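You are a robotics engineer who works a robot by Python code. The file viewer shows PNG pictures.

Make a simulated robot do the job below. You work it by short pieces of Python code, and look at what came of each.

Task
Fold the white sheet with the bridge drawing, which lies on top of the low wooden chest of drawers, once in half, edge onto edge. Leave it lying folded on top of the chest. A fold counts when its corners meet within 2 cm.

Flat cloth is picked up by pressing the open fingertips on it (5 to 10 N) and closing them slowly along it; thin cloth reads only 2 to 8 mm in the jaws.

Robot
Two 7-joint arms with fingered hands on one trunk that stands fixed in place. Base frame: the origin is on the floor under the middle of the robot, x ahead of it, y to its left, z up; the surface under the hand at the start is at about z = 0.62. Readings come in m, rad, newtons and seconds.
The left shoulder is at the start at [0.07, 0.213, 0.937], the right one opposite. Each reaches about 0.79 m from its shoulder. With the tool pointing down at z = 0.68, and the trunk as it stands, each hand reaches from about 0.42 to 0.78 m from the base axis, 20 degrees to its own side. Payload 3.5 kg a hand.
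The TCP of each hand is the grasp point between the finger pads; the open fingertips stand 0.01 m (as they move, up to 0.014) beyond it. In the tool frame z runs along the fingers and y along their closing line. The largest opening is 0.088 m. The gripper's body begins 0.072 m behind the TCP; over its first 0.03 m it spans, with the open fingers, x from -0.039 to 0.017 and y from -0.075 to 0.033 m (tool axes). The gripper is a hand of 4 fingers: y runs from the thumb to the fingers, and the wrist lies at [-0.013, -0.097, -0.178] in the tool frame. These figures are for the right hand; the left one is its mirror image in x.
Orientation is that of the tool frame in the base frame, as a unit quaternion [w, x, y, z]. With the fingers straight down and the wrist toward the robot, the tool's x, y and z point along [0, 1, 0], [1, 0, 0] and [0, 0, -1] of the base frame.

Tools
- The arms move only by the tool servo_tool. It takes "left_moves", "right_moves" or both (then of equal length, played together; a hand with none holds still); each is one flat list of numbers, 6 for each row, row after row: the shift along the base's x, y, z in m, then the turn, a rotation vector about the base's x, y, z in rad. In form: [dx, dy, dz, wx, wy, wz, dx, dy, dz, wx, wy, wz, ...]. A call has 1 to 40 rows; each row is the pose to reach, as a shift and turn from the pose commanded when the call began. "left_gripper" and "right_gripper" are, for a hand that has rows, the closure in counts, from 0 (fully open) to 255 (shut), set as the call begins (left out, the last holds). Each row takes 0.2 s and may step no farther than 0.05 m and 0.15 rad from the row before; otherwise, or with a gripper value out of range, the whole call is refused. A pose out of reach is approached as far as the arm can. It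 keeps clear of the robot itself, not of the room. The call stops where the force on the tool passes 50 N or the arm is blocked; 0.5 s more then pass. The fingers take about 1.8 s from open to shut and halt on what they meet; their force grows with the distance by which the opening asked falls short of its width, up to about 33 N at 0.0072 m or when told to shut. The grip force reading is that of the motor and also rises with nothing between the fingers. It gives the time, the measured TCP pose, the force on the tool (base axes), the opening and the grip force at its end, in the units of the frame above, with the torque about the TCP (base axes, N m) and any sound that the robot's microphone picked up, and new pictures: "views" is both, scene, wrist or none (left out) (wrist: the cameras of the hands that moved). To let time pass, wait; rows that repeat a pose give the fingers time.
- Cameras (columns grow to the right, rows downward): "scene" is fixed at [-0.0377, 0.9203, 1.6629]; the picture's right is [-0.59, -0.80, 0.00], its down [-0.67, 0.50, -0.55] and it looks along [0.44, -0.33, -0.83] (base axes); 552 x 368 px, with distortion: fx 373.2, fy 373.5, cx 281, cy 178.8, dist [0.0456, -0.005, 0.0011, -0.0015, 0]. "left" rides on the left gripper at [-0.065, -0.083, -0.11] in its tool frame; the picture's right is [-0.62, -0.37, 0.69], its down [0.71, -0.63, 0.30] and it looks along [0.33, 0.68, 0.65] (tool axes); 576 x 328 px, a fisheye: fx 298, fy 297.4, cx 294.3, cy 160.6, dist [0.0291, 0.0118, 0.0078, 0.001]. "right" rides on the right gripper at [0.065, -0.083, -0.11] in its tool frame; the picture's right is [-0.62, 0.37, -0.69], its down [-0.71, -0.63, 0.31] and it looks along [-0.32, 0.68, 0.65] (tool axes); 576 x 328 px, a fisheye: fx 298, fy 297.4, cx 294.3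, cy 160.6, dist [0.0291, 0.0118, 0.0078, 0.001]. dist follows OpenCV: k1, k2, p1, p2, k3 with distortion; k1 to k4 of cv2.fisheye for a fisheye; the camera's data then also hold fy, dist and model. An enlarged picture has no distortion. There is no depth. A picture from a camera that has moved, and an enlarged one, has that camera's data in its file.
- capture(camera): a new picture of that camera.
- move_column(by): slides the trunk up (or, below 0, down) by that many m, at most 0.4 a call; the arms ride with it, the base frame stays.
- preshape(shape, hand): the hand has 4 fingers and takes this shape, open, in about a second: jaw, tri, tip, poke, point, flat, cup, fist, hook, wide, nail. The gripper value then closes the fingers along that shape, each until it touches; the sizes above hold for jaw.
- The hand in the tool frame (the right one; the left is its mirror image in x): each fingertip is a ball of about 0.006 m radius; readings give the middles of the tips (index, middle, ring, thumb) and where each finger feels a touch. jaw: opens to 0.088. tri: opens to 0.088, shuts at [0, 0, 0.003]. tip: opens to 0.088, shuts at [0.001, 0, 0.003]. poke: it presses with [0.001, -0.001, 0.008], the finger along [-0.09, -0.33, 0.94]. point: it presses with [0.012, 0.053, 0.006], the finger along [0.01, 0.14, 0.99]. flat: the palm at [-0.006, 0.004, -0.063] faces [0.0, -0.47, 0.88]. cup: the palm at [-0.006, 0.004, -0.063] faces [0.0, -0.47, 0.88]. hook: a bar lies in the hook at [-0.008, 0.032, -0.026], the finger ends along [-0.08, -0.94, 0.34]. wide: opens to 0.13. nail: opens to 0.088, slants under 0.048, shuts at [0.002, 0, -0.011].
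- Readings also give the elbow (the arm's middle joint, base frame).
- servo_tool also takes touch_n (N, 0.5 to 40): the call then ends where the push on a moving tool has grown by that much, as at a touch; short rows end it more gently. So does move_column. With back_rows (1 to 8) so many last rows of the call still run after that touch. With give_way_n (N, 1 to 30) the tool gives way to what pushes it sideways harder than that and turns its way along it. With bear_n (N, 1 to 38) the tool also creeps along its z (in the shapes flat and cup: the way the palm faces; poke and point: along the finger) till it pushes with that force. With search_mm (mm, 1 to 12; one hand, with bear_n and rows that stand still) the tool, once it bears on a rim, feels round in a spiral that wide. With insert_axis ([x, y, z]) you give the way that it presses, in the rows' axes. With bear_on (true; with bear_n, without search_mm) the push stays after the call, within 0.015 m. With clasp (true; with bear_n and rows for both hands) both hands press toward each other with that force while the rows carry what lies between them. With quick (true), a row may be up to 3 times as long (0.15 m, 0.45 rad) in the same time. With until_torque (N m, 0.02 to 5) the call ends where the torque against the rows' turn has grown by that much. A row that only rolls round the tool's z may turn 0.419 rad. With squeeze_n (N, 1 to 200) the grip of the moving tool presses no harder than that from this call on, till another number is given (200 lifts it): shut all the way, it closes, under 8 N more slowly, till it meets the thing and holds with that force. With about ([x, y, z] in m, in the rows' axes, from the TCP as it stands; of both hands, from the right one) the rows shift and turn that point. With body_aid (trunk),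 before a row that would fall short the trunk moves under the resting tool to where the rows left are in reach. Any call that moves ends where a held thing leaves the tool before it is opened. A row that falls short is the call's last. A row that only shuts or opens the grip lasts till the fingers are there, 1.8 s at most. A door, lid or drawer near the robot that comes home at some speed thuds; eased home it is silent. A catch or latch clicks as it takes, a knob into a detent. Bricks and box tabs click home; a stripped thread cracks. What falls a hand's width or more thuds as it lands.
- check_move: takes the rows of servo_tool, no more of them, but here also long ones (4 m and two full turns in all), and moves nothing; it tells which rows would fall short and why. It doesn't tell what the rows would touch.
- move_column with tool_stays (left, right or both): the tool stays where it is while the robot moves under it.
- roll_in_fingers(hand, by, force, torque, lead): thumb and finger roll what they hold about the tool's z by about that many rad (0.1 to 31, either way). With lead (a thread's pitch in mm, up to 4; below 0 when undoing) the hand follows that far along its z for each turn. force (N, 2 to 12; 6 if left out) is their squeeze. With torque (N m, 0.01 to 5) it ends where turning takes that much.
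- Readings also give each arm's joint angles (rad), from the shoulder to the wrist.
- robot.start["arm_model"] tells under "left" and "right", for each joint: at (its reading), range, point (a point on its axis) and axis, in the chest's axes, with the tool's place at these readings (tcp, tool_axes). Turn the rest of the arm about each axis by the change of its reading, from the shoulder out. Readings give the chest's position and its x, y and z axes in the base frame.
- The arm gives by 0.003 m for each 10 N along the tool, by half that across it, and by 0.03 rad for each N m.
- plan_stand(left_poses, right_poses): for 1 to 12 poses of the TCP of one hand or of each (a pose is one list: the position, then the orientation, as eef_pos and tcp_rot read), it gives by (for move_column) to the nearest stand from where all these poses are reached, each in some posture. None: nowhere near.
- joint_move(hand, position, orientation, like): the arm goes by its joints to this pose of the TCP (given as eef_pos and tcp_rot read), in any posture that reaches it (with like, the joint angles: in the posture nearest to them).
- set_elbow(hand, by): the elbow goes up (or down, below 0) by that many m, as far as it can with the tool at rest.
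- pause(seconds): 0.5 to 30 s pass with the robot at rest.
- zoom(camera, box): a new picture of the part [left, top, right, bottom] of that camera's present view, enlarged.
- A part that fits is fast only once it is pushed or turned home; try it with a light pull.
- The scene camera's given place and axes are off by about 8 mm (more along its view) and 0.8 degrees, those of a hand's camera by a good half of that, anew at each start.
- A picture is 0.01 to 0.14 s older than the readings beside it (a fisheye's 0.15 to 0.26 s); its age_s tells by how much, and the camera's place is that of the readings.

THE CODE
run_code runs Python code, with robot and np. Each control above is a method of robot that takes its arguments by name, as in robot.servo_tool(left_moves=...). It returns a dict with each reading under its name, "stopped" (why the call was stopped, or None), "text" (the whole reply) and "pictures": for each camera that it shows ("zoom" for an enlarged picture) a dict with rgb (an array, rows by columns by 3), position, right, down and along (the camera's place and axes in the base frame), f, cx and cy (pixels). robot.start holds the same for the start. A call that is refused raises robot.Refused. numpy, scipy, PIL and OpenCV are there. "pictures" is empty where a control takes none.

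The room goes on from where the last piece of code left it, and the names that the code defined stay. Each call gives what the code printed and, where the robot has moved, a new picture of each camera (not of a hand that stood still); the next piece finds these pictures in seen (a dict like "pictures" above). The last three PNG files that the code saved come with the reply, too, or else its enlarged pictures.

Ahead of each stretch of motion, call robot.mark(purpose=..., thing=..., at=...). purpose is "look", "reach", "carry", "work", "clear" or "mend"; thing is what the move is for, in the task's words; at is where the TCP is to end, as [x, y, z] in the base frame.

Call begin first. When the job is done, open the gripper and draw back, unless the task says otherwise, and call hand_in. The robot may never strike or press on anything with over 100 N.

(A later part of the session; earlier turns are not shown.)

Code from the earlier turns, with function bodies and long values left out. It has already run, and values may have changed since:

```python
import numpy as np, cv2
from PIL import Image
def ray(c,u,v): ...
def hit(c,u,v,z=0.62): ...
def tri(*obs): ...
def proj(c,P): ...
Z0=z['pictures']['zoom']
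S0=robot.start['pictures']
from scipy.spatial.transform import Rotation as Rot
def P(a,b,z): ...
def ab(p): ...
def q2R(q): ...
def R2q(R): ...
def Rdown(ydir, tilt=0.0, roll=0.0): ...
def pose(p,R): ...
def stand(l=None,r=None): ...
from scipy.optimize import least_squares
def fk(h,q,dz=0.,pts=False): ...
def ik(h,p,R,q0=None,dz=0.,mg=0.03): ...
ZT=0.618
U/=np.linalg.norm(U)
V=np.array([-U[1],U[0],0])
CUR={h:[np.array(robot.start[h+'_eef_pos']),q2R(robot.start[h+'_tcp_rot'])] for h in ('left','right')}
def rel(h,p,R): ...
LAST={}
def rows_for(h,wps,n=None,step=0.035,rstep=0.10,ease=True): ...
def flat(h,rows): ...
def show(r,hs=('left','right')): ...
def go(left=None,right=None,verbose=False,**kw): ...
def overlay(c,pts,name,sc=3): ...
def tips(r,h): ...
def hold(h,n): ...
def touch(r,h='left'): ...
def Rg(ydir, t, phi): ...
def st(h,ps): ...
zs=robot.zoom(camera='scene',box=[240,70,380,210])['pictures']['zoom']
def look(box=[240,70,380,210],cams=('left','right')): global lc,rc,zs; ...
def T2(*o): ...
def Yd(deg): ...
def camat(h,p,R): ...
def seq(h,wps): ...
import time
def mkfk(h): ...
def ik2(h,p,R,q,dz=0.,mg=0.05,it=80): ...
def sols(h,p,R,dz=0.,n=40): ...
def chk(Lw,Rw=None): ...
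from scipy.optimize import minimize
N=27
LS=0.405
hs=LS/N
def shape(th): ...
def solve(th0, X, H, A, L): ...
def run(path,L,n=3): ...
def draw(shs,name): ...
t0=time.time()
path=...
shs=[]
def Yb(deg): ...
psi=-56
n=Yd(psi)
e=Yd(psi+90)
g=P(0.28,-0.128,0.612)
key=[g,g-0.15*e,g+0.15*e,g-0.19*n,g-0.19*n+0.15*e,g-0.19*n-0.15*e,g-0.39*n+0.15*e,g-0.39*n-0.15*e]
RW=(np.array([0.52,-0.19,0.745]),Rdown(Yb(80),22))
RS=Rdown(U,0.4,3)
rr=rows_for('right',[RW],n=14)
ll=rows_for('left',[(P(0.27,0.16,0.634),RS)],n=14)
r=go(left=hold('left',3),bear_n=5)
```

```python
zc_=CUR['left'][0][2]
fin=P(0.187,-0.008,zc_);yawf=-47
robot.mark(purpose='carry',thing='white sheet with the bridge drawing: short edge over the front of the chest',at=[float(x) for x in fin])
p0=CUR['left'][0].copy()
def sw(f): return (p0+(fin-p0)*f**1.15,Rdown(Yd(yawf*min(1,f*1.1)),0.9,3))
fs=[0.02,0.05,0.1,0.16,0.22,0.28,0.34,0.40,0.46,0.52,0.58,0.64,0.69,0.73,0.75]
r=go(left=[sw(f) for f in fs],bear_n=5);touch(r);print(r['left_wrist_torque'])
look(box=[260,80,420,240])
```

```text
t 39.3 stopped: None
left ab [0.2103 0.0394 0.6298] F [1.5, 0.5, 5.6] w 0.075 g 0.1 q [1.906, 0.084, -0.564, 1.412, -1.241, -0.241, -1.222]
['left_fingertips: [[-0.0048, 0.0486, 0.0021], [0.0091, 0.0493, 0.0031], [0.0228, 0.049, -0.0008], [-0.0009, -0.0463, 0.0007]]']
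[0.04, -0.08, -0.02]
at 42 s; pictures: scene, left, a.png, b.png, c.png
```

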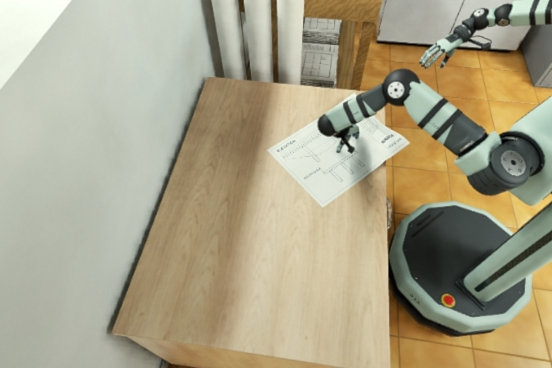

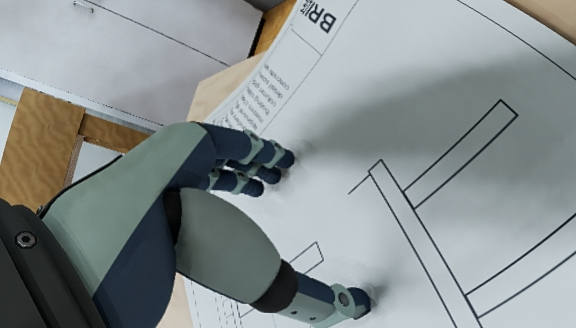

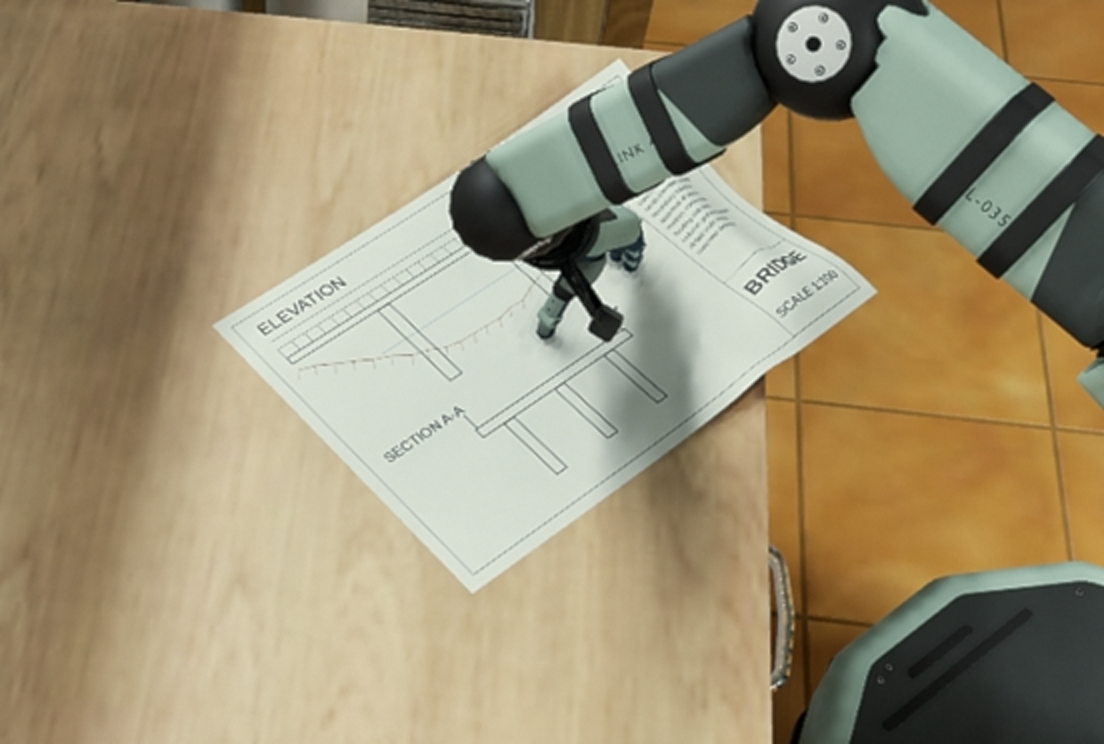

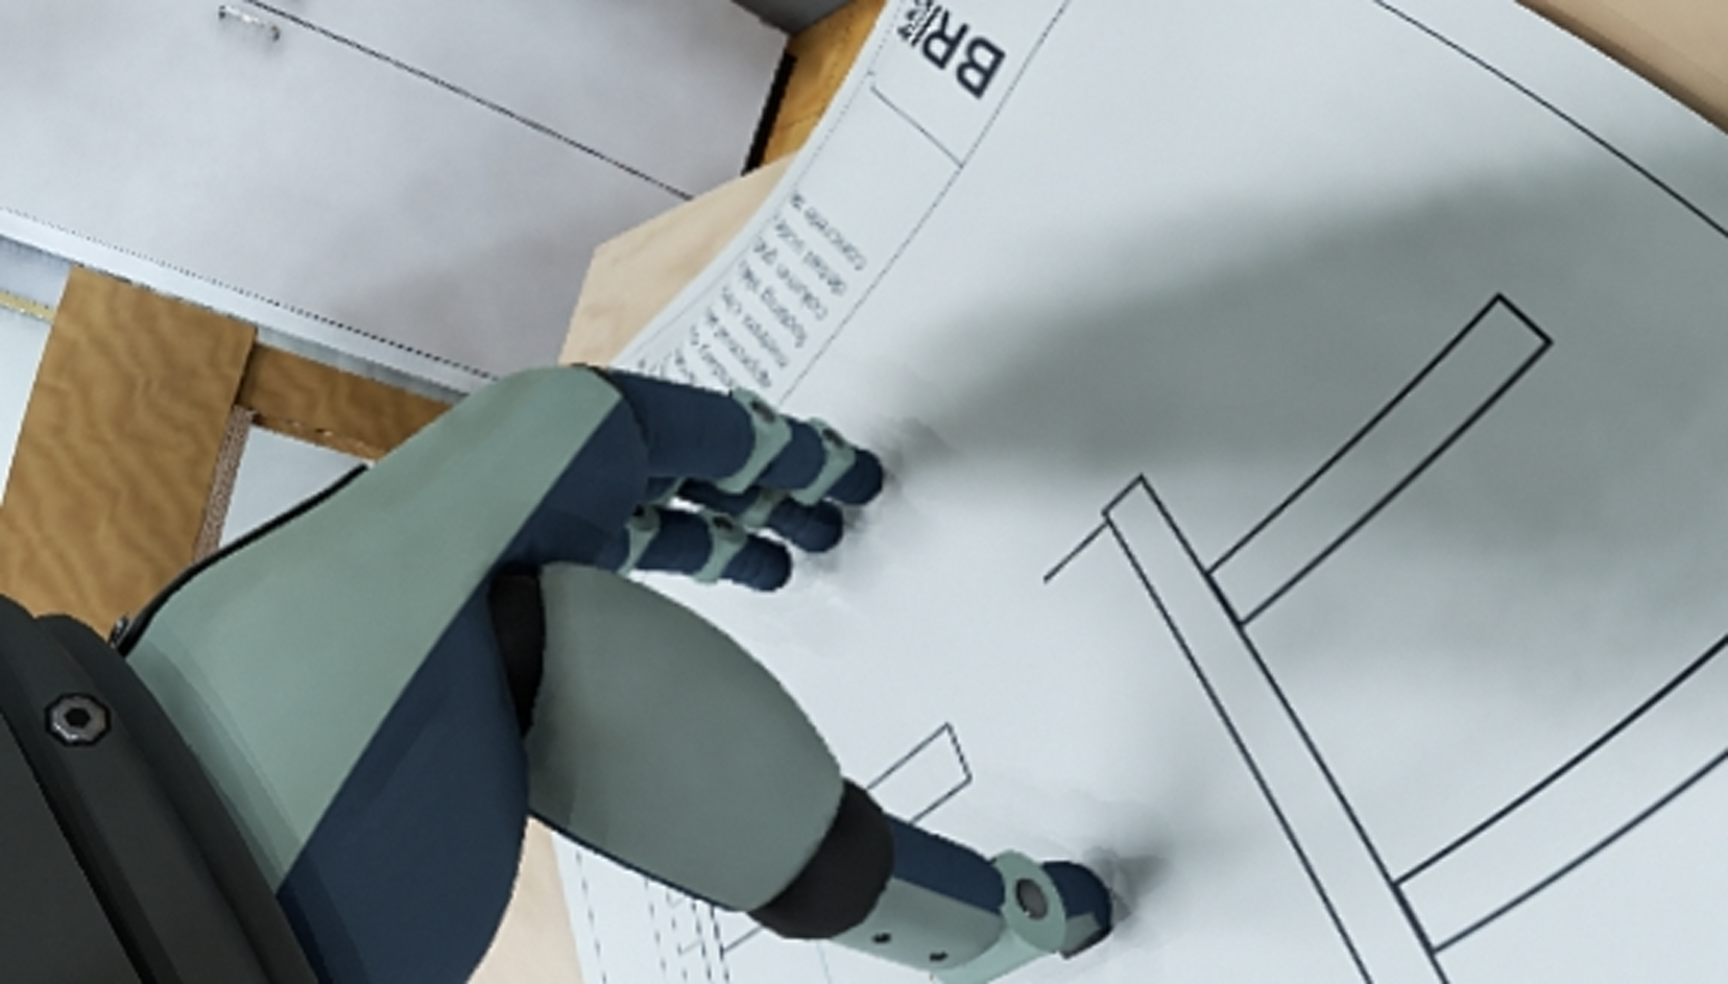

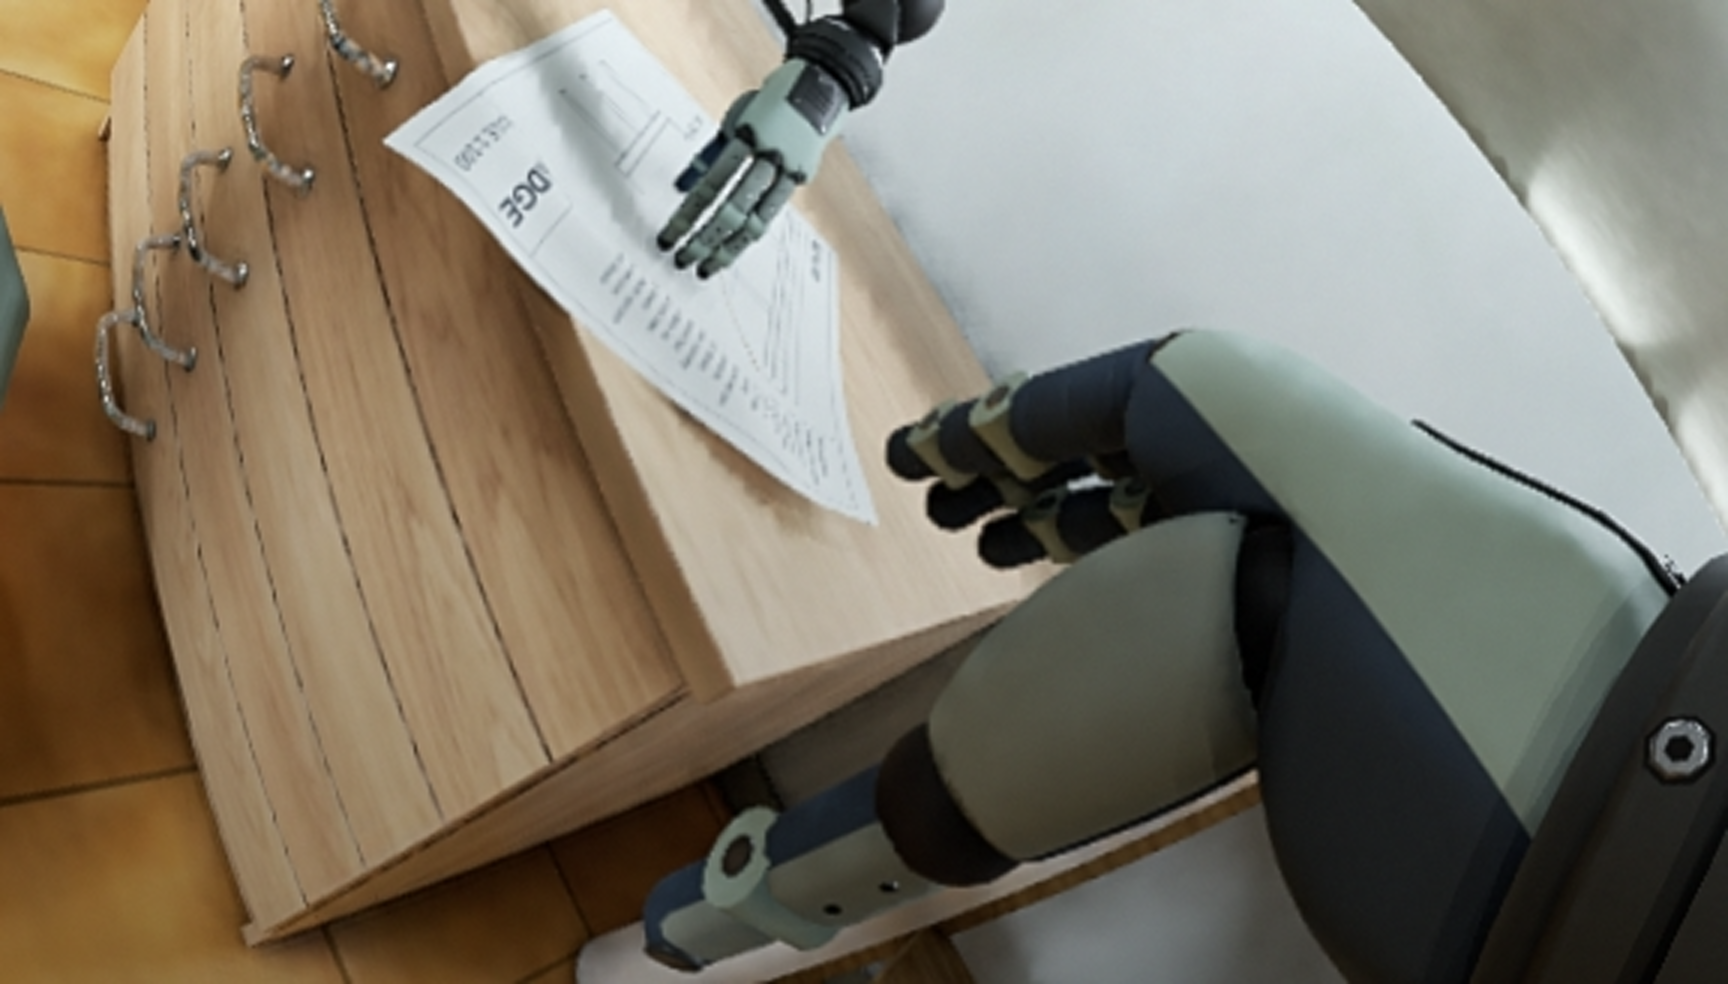

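```python
zc_=CUR['left'][0][2];p0[2]=zc_;fin[2]=zc_
r=go(left=[sw(f) for f in (0.78,0.83,0.88,0.93,0.97,1.0)],bear_n=5);touch(r);print(r['left_wrist_torque'])
look(box=[270,85,430,245],cams=('left',))
z1=robot.zoom(camera='right',box=[90,0,290,200])['pictures']['zoom'];overlay(z1,[],'c.png',2)
```

```text
t 45.6 stopped: None
left ab [ 0.1884 -0.0086  0.6282] F [1.0, 0.4, 6.0] w 0.0748 g 0.0 q [1.941, -0.007, -0.616, 1.623, -1.297, -0.229, -1.435]
['left_fingertips: [[-0.0048, 0.0486, 0.0021], [0.0091, 0.0493, 0.0031], [0.0228, 0.049, -0.0008], [-0.0009, -0.0463, 0.0007]]']
[0.04, -0.02, -0.01]
at 49 s; pictures: scene, left, a.png, b.png, c.png
```

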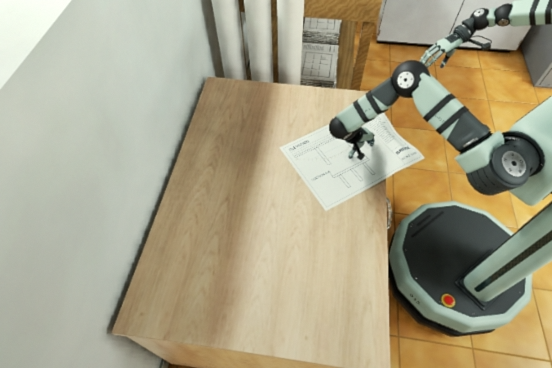

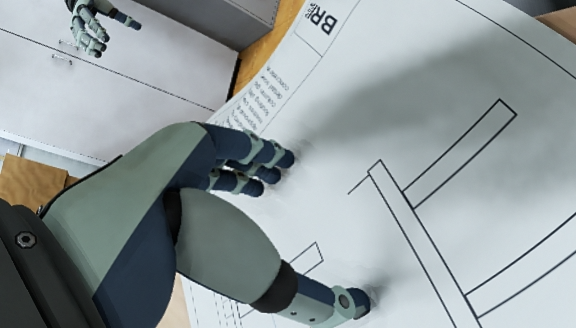

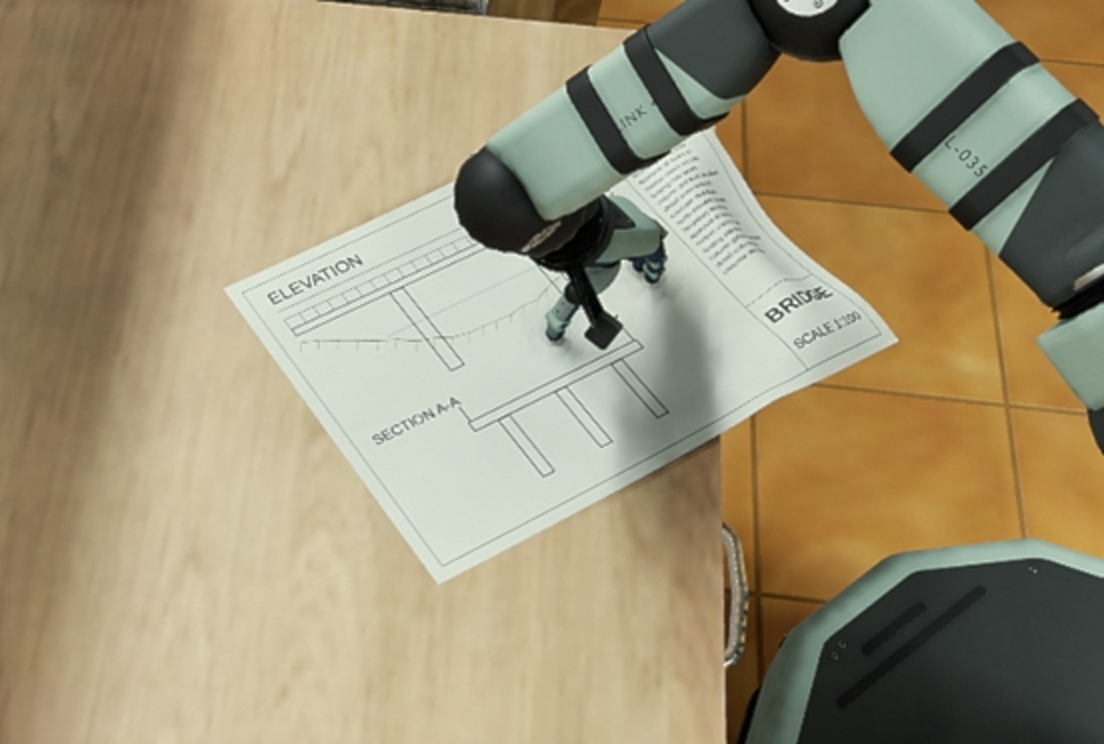

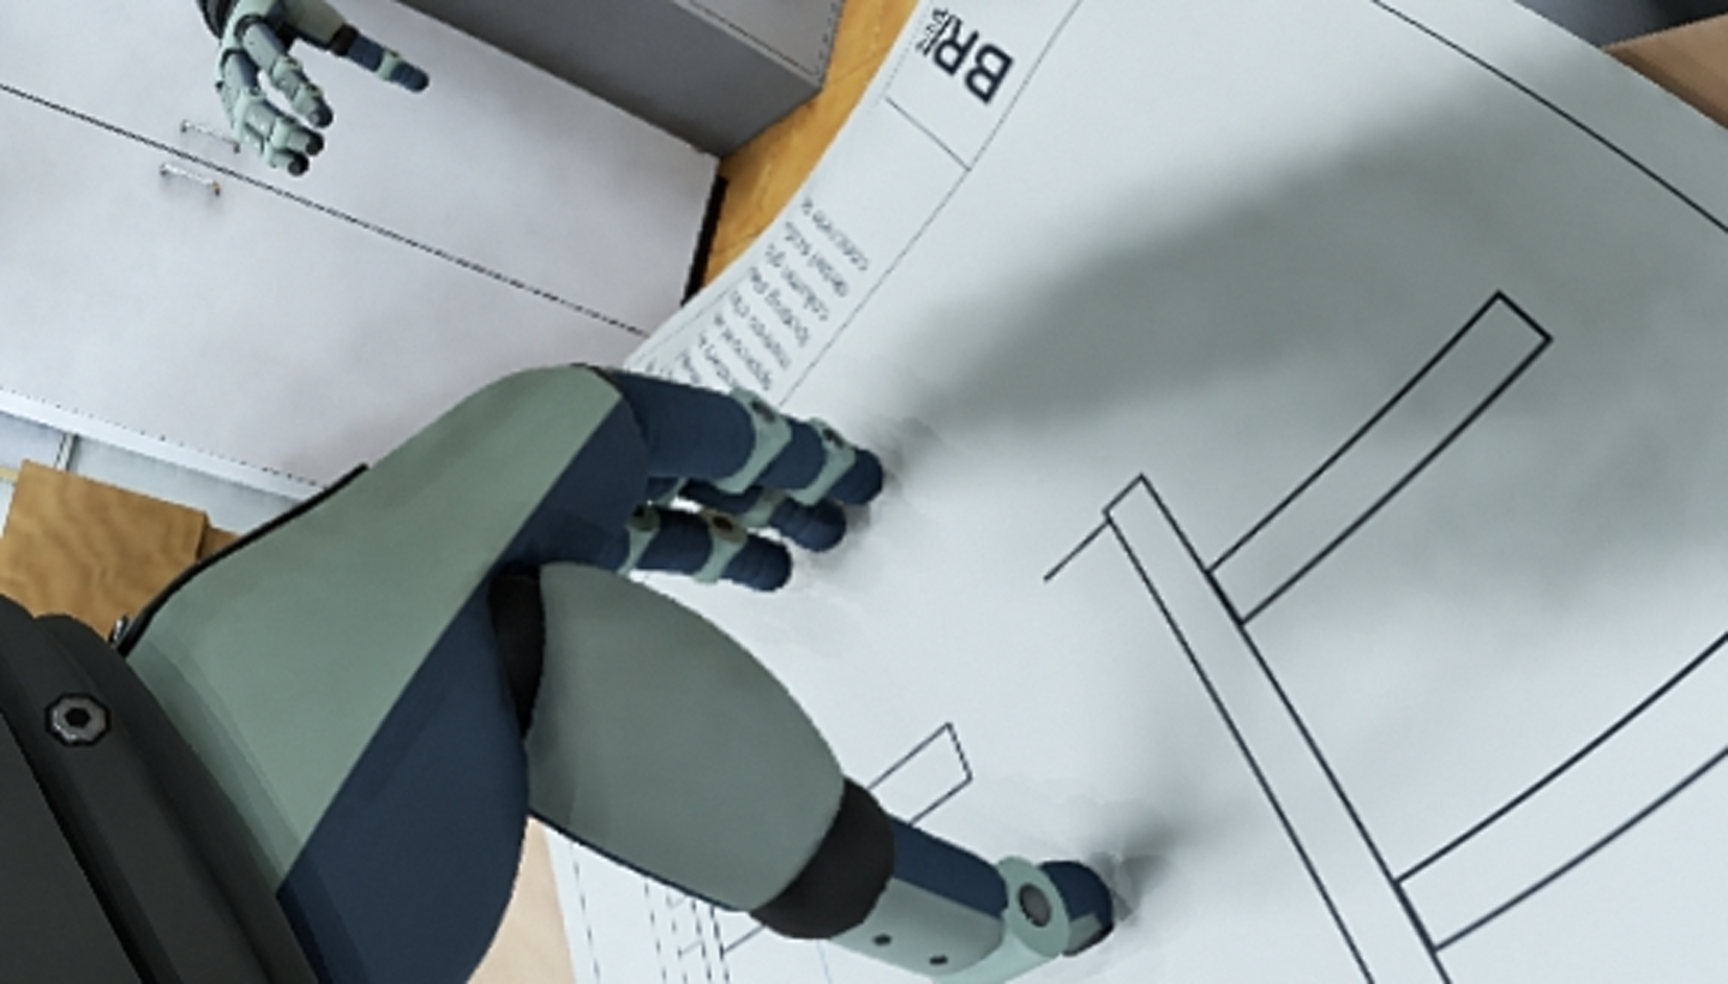

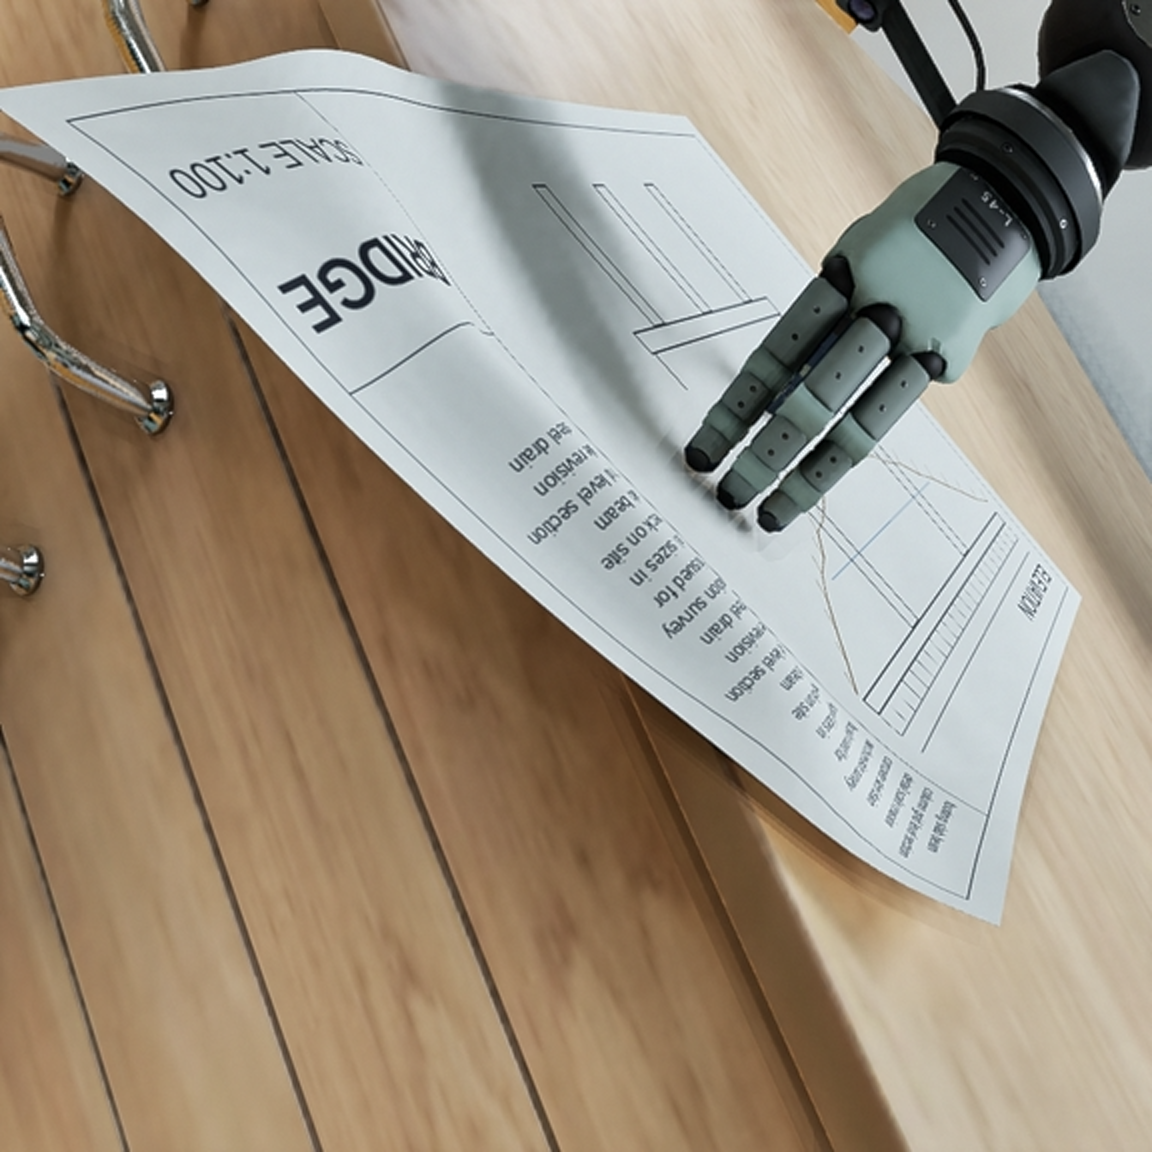

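```python
# refine the scene camera on the sheet's corners as they lay at the start
def refine_corner(img,p,q1,q2):
    g=cv2.GaussianBlur(img[:,:,2].astype(np.float32),(0,0),0.8);L=[]
    for q in (q1,q2):
        p_=np.array(p,float);d=np.array(q,float)-p_;d/=np.linalg.norm(d);nn=np.array([-d[1],d[0]]);pts=[]
        for s in np.arange(6,50,2.):
            ts=np.arange(-3,3.01,0.1);X=p_+s*d+ts[:,None]*nn
            v=cv2.remap(g,X[:,0].astype(np.float32)[None],X[:,1].astype(np.float32)[None],cv2.INTER_CUBIC)[0]
            gr=np.abs(np.gradient(v));w=np.clip(gr-0.6*gr.max(),0,None);pts.append((X*w[:,None]).sum(0)/w.sum())
        vx,vy,x0,y0=cv2.fitLine(np.array(pts,np.float32),cv2.DIST_HUBER,0,0.01,0.01).ravel();L.append((np.array([x0,y0]),np.array([vx,vy])))
    t=np.linalg.solve(np.c_[L[0][1],-L[1][1]],L[1][0]-L[0][0]);return L[0][0]+t[0]*L[0][1]
cs=[(117,286),(341,311),(347,82),(157,66)]
cr=[refine_corner(Z0['rgb'],cs[i],cs[i-1],cs[(i+1)%4]) for i in range(4)];print(cr)
Wp=[P(0.0003,0.297,ZT),P(0,0,ZT),P(0.42,0,ZT),P(0.42,0.297,ZT)]
def corr(c,x):
    c=dict(c);R=Rot.from_rotvec(x[:3])
    for k in ('right','down','along'): c[k]=R.apply(c[k])
    c['position']=c['position']+x[3:];return c
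XS=least_squares(lambda x:np.r_[np.concatenate([(proj(corr(Z0,x),w)-c_)/0.7 for w,c_ in zip(Wp,cr)]),x[:3]/0.014,x[3:]/0.008],np.zeros(6)).x
print(XS,[ab(hit(corr(Z0,XS),*c_,ZT)) for c_ in cr])
def SC(c): return corr(c,XS)
zsc=SC(zs)
def H2(c,u,v,z_=ZT): return ab(hit(c,(u+0.5)/2-0.5,(v+0.5)/2-0.5,z_))
print('FL',H2(zsc,224,289),T2((zsc,224,289),(z1,1081,597)))
print('NL',H2(zsc,440,584),T2((zsc,440,584),(z1,692,119)))
print('NR',T2((zsc,900,342),(z1,-3,91)),'frame',T2((zsc,882,336),(z1,68,122)))
print('title outer',T2((zsc,808,277),(z1,350,393)))
print('chest edge from right cam',H2(z1,760,805,0.617),H2(z1,900,1150,0.617),H2(z1,400,50,0.617))
pm=zs;z4=robot.zoom(camera='scene',box=[365,100,435,170])['pictures']['zoom'];overlay(z4,[],'a.png',2)
```

```text
[array([116.1653, 286.3495], dtype=float32), array([340.4344, 310.469 ], dtype=float32), array([345.8119,  81.9703], dtype=float32), array([156.7014,  64.9059], dtype=float32)]
[ 0.0004 -0.0038 -0.0023 -0.0009 -0.0033 -0.0017] [array([-0.0001,  0.2972,  0.618 ]), array([0.0003, 0.    , 0.618 ]), array([ 0.4199, -0.0003,  0.618 ]), array([0.4198, 0.2969, 0.618 ])]
FL [0.1662 0.2736 0.618 ] (array([0.1692, 0.2746, 0.6163]), [0.0015, 0.0015])
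NL [-0.069   0.0938  0.618 ] (array([-0.0674,  0.096 ,  0.6186]), [0.0028, 0.0028])
NR (array([ 0.1848, -0.233 ,  0.6138]), [0.0022, 0.0022]) frame (array([ 0.1869, -0.2202,  0.6156]), [0.0013, 0.0013])
title outer (array([ 0.2398, -0.1701,  0.6124]), [0.0004, 0.0004])
chest edge from right cam [ 0.3583 -0.0939  0.617 ] [ 0.4662 -0.1039  0.617 ] [ 0.0539 -0.0932  0.617 ]
at 51 s; pictures: a.png
```

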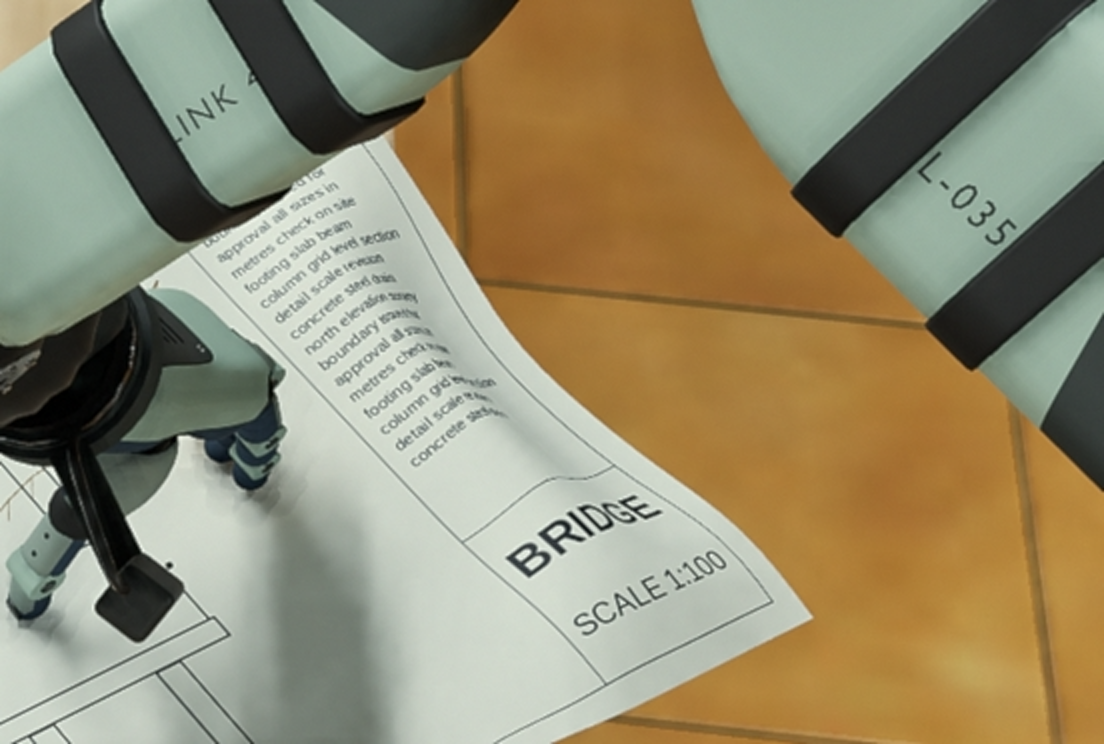

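```python
z4c=SC(z4)
NLb=P(-0.0685,0.0945,ZT);FLb=P(0.1675,0.274,ZT)
e=(FLb-NLb)/np.linalg.norm(FLb-NLb);n=np.array([e[1],-e[0],0]);print('psi',np.degrees(np.arctan2(n@V,n@U)))
def sl(p): p=np.array(p);return np.array([(p-NLb)@n,(p-NLb)@e,p[2]])     # along the sheet, across it, height
def S(s,l,z_): p=NLb+s*n+l*e;p[2]=z_;return p
def T3(*o):
    p,er=tri(*[(c,(u+0.5)/2-0.5,(v+0.5)/2-0.5) for c,u,v in o]);return sl(p),er
print('section18',T3((z4c,495,381),(z1,532,540)))
print('section10',T3((z4c,399,234),(z1,729,697)))
print('site16',T3((z4c,448,352),(z1,607,567)))
print('title outer',T3((z4c,614,466),(z1,350,393)))
print('NR',T3((z4c,813,617),(z1,-3,91)))
# the edge itself, as the crossing of two curves
E1=np.array([(-3,91),(100,188),(200,281),(300,378),(400,477),(500,577),(620,677),(740,768),(870,866),(1000,926)],float)
E2=np.array([(813,617),(765,556),(700,503),(625,442),(560,386),(520,342),(484,290),(440,222),(388,140)],float)
for p2 in E2:
    best=None
    for t in np.linspace(0,len(E1)-1.001,300):
        p1=E1[int(t)]+(E1[int(t)+1]-E1[int(t)])*(t-int(t));q,er=T3((z4c,*p2),(z1,*p1))
        if best is None or er[0]<best[1]: best=(q,er[0])
    print(best)
overlay(z1,[S(s_,0.148,z_) for s_,z_ in ((0.415,0.612),(0.40,0.612))]+[S(0.42,l,0.612) for l in (0,0.1,0.2,0.297)],'a.png',2)
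```

```text
psi -52.74362740945165
section18 (array([0.3898, 0.1351, 0.6146]), [0.0011, 0.0011])
section10 (array([0.3951, 0.1979, 0.6263]), [0.0013, 0.0013])
site16 (array([0.3804, 0.1512, 0.6197]), [0.0017, 0.0017])
title outer (array([0.4007, 0.0857, 0.6142]), [0.0008, 0.0008])
NR (array([0.4147, 0.0044, 0.6144]), [0.0016, 0.0016])
(array([0.4147, 0.0044, 0.6144]), 0.0016)
(array([0.417 , 0.029 , 0.6168]), 0.0001)
(array([0.4141, 0.0573, 0.6159]), 0.0001)
(array([0.4112, 0.0913, 0.6139]), 0.0)
(array([0.4095, 0.1223, 0.6123]), 0.0)
(array([0.41  , 0.1441, 0.6128]), 0.0002)
(array([0.4119, 0.1672, 0.6162]), 0.0)
(array([0.4144, 0.1963, 0.6218]), 0.0001)
(array([0.4174, 0.2318, 0.6292]), 0.0001)
at 51 s; pictures: a.png
```

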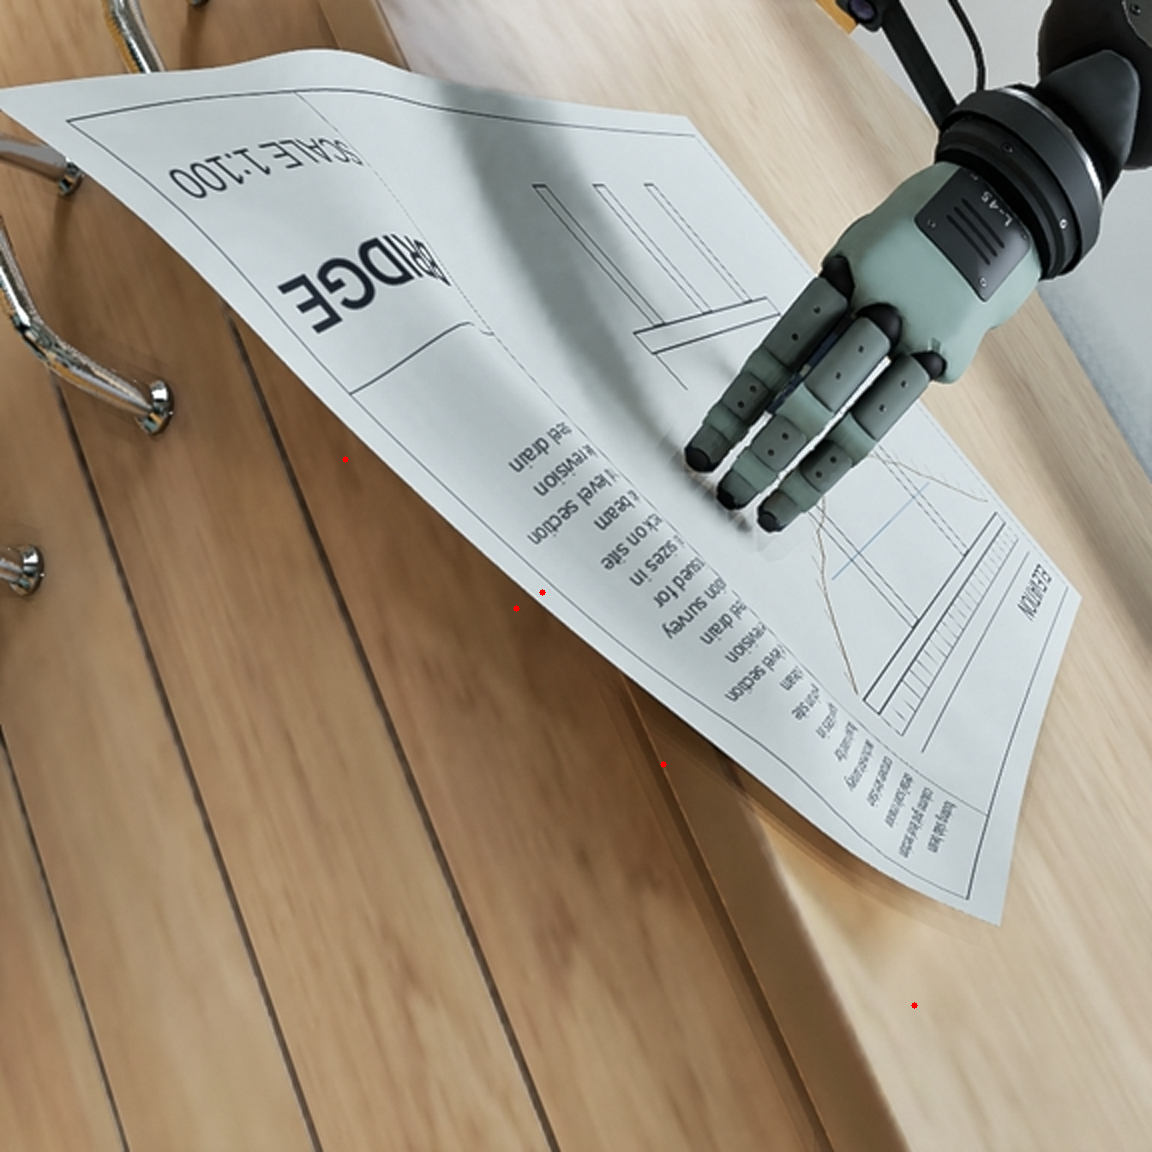

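```python
def fold_wps(phi,t0_,l=0.143):
    return [(S(s_,l,z_),Rg(n,t_,phi)) for s_,z_,t_ in [(0.385,0.66,t0_+8),(0.35,0.72,-30),(0.30,0.775,0),(0.25,0.805,25),(0.19,0.81,38),(0.14,0.79,38),(0.09,0.75,38),(0.06,0.71,36),(0.04,0.665,34)]]
for phi in (25,30,35):
  for t0_ in (-60,-66,-72):
    Lw=[(CUR['left'][0]+[0,0,0.04],CUR['left'][1]),(S(0.35,0.143,0.70),Rg(n,-25,phi*0.6)),(S(0.435,0.143,0.665),Rg(n,t0_+10,phi)),(S(0.44,0.143,0.62),Rg(n,t0_,phi)),(S(0.396,0.143,0.613),Rg(n,t0_,phi))]+fold_wps(phi,t0_)+[(S(-0.02,0.143,0.67),Rg(n,25,phi))]
    print(phi,t0_,chk(Lw,[tuple(CUR['right'])]*len(Lw)))
print(ab(S(0.396,0.143,0.613)))
```

```text
25 -60 OK
25 -66 OK
25 -72 l[4] the shoulder) 0.023/0.087
30 -60 OK
30 -66 OK
30 -72 l[4] the shoulder) 0.02/0.087
35 -60 OK
35 -66 OK
35 -72 l[4]e robot's body 0.034/0.122
[ 0.2851 -0.1341  0.613 ]
at 55 s; pictures: scene
```

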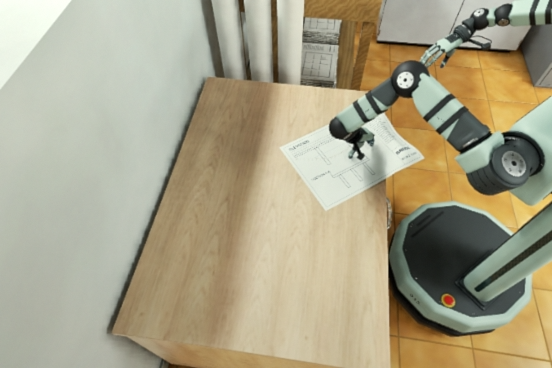

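```python
PHI=25;T0=-64
RG=Rg(n,T0,PHI)
wps=[(CUR['left'][0]+[0,0,0.025]+0.003*n,CUR['left'][1]),(S(0.33,0.143,0.70),Rg(n,-25,PHI*0.55)),(S(0.425,0.143,0.69),Rg(n,T0+14,PHI)),(S(0.44,0.143,0.645),Rg(n,T0+4,PHI)),(S(0.432,0.143,0.618),RG)]
rows=rows_for('left',wps,step=0.03,rstep=0.10)
for p,R in rows:
    tp=[sl(p+R.apply(t)) for t in LAST['left_fingertips']]
    print(sl(p).round(3),tp[0].round(3),tp[2].round(3),tp[3].round(3))
print(robot.check_move(left_moves=flat('left',rows))['text'][:150])
robot.mark(purpose='reach',thing='overhanging short edge of the white sheet with the bridge drawing',at=[float(x) for x in S(0.396,0.143,0.614)])
r=go(left=rows)
look(box=[270,85,430,245],cams=('left',))
z1=robot.zoom(camera='right',box=[70,0,270,200])['pictures']['zoom'];overlay(z1,[],'c.png',2)
```

```text
[0.239 0.142 0.644] [0.288 0.142 0.642] [0.285 0.17  0.646] [0.193 0.137 0.642]
[0.242 0.142 0.656] [0.291 0.142 0.654] [0.288 0.169 0.659] [0.196 0.137 0.656]
[0.249 0.142 0.667] [0.297 0.141 0.661] [0.296 0.168 0.667] [0.203 0.138 0.669]
[0.26  0.142 0.677] [0.308 0.141 0.668] [0.308 0.168 0.674] [0.214 0.139 0.682]
[0.276 0.142 0.687] [0.324 0.14  0.674] [0.324 0.167 0.681] [0.231 0.14  0.695]
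[0.296 0.143 0.694] [0.342 0.139 0.678] [0.344 0.166 0.685] [0.251 0.141 0.707]
[0.316 0.143 0.699] [0.36  0.139 0.678] [0.364 0.165 0.686] [0.273 0.142 0.715]
[0.336 0.143 0.7  ] [0.378 0.139 0.675] [0.382 0.165 0.684] [0.294 0.142 0.72 ]
[0.357 0.143 0.699] [0.396 0.139 0.671] [0.402 0.164 0.68 ] [0.317 0.143 0.723]
[0.379 0.143 0.698] [0.415 0.139 0.666] [0.423 0.164 0.675] [0.341 0.143 0.725]
[0.399 0.143 0.696] [0.433 0.139 0.661] [0.442 0.164 0.67 ] [0.364 0.143 0.726]
[0.416 0.143 0.693] [0.446 0.139 0.655] [0.457 0.163 0.664] [0.383 0.143 0.726]
[0.427 0.143 0.689] [0.455 0.14  0.648] [0.466 0.163 0.657] [0.397 0.142 0.724]
[0.436 0.143 0.67 ] [0.46  0.14  0.628] [0.472 0.163 0.635] [0.409 0.142 0.708]
[0.44  0.143 0.648] [0.461 0.14  0.604] [0.474 0.163 0.611] [0.415 0.142 0.687]
[0.438 0.143 0.632] [0.457 0.14  0.587] [0.47  0.163 0.593] [0.415 0.142 0.672]
[0.432 0.143 0.618] [0.45  0.14  0.573] [0.463 0.163 0.579] [0.411 0.142 0.659]
every row is in reach
left fingertips at the last pose, as now bent (base frame): [[0.426, 0.0, 0.57], [0.439, -0.006, 0.572], [0.449, -0.015, 0.576],
t 63.9 stopped: None
left ab [ 0.3046 -0.1624  0.6152] F [0.5, -0.5, -0.3] w 0.0836 g 0.0 q [1.778, -0.417, 0.918, 1.503, 1.319, 0.031, -1.709]
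at 64 s; pictures: scene, left, a.png, b.png, c.png
```

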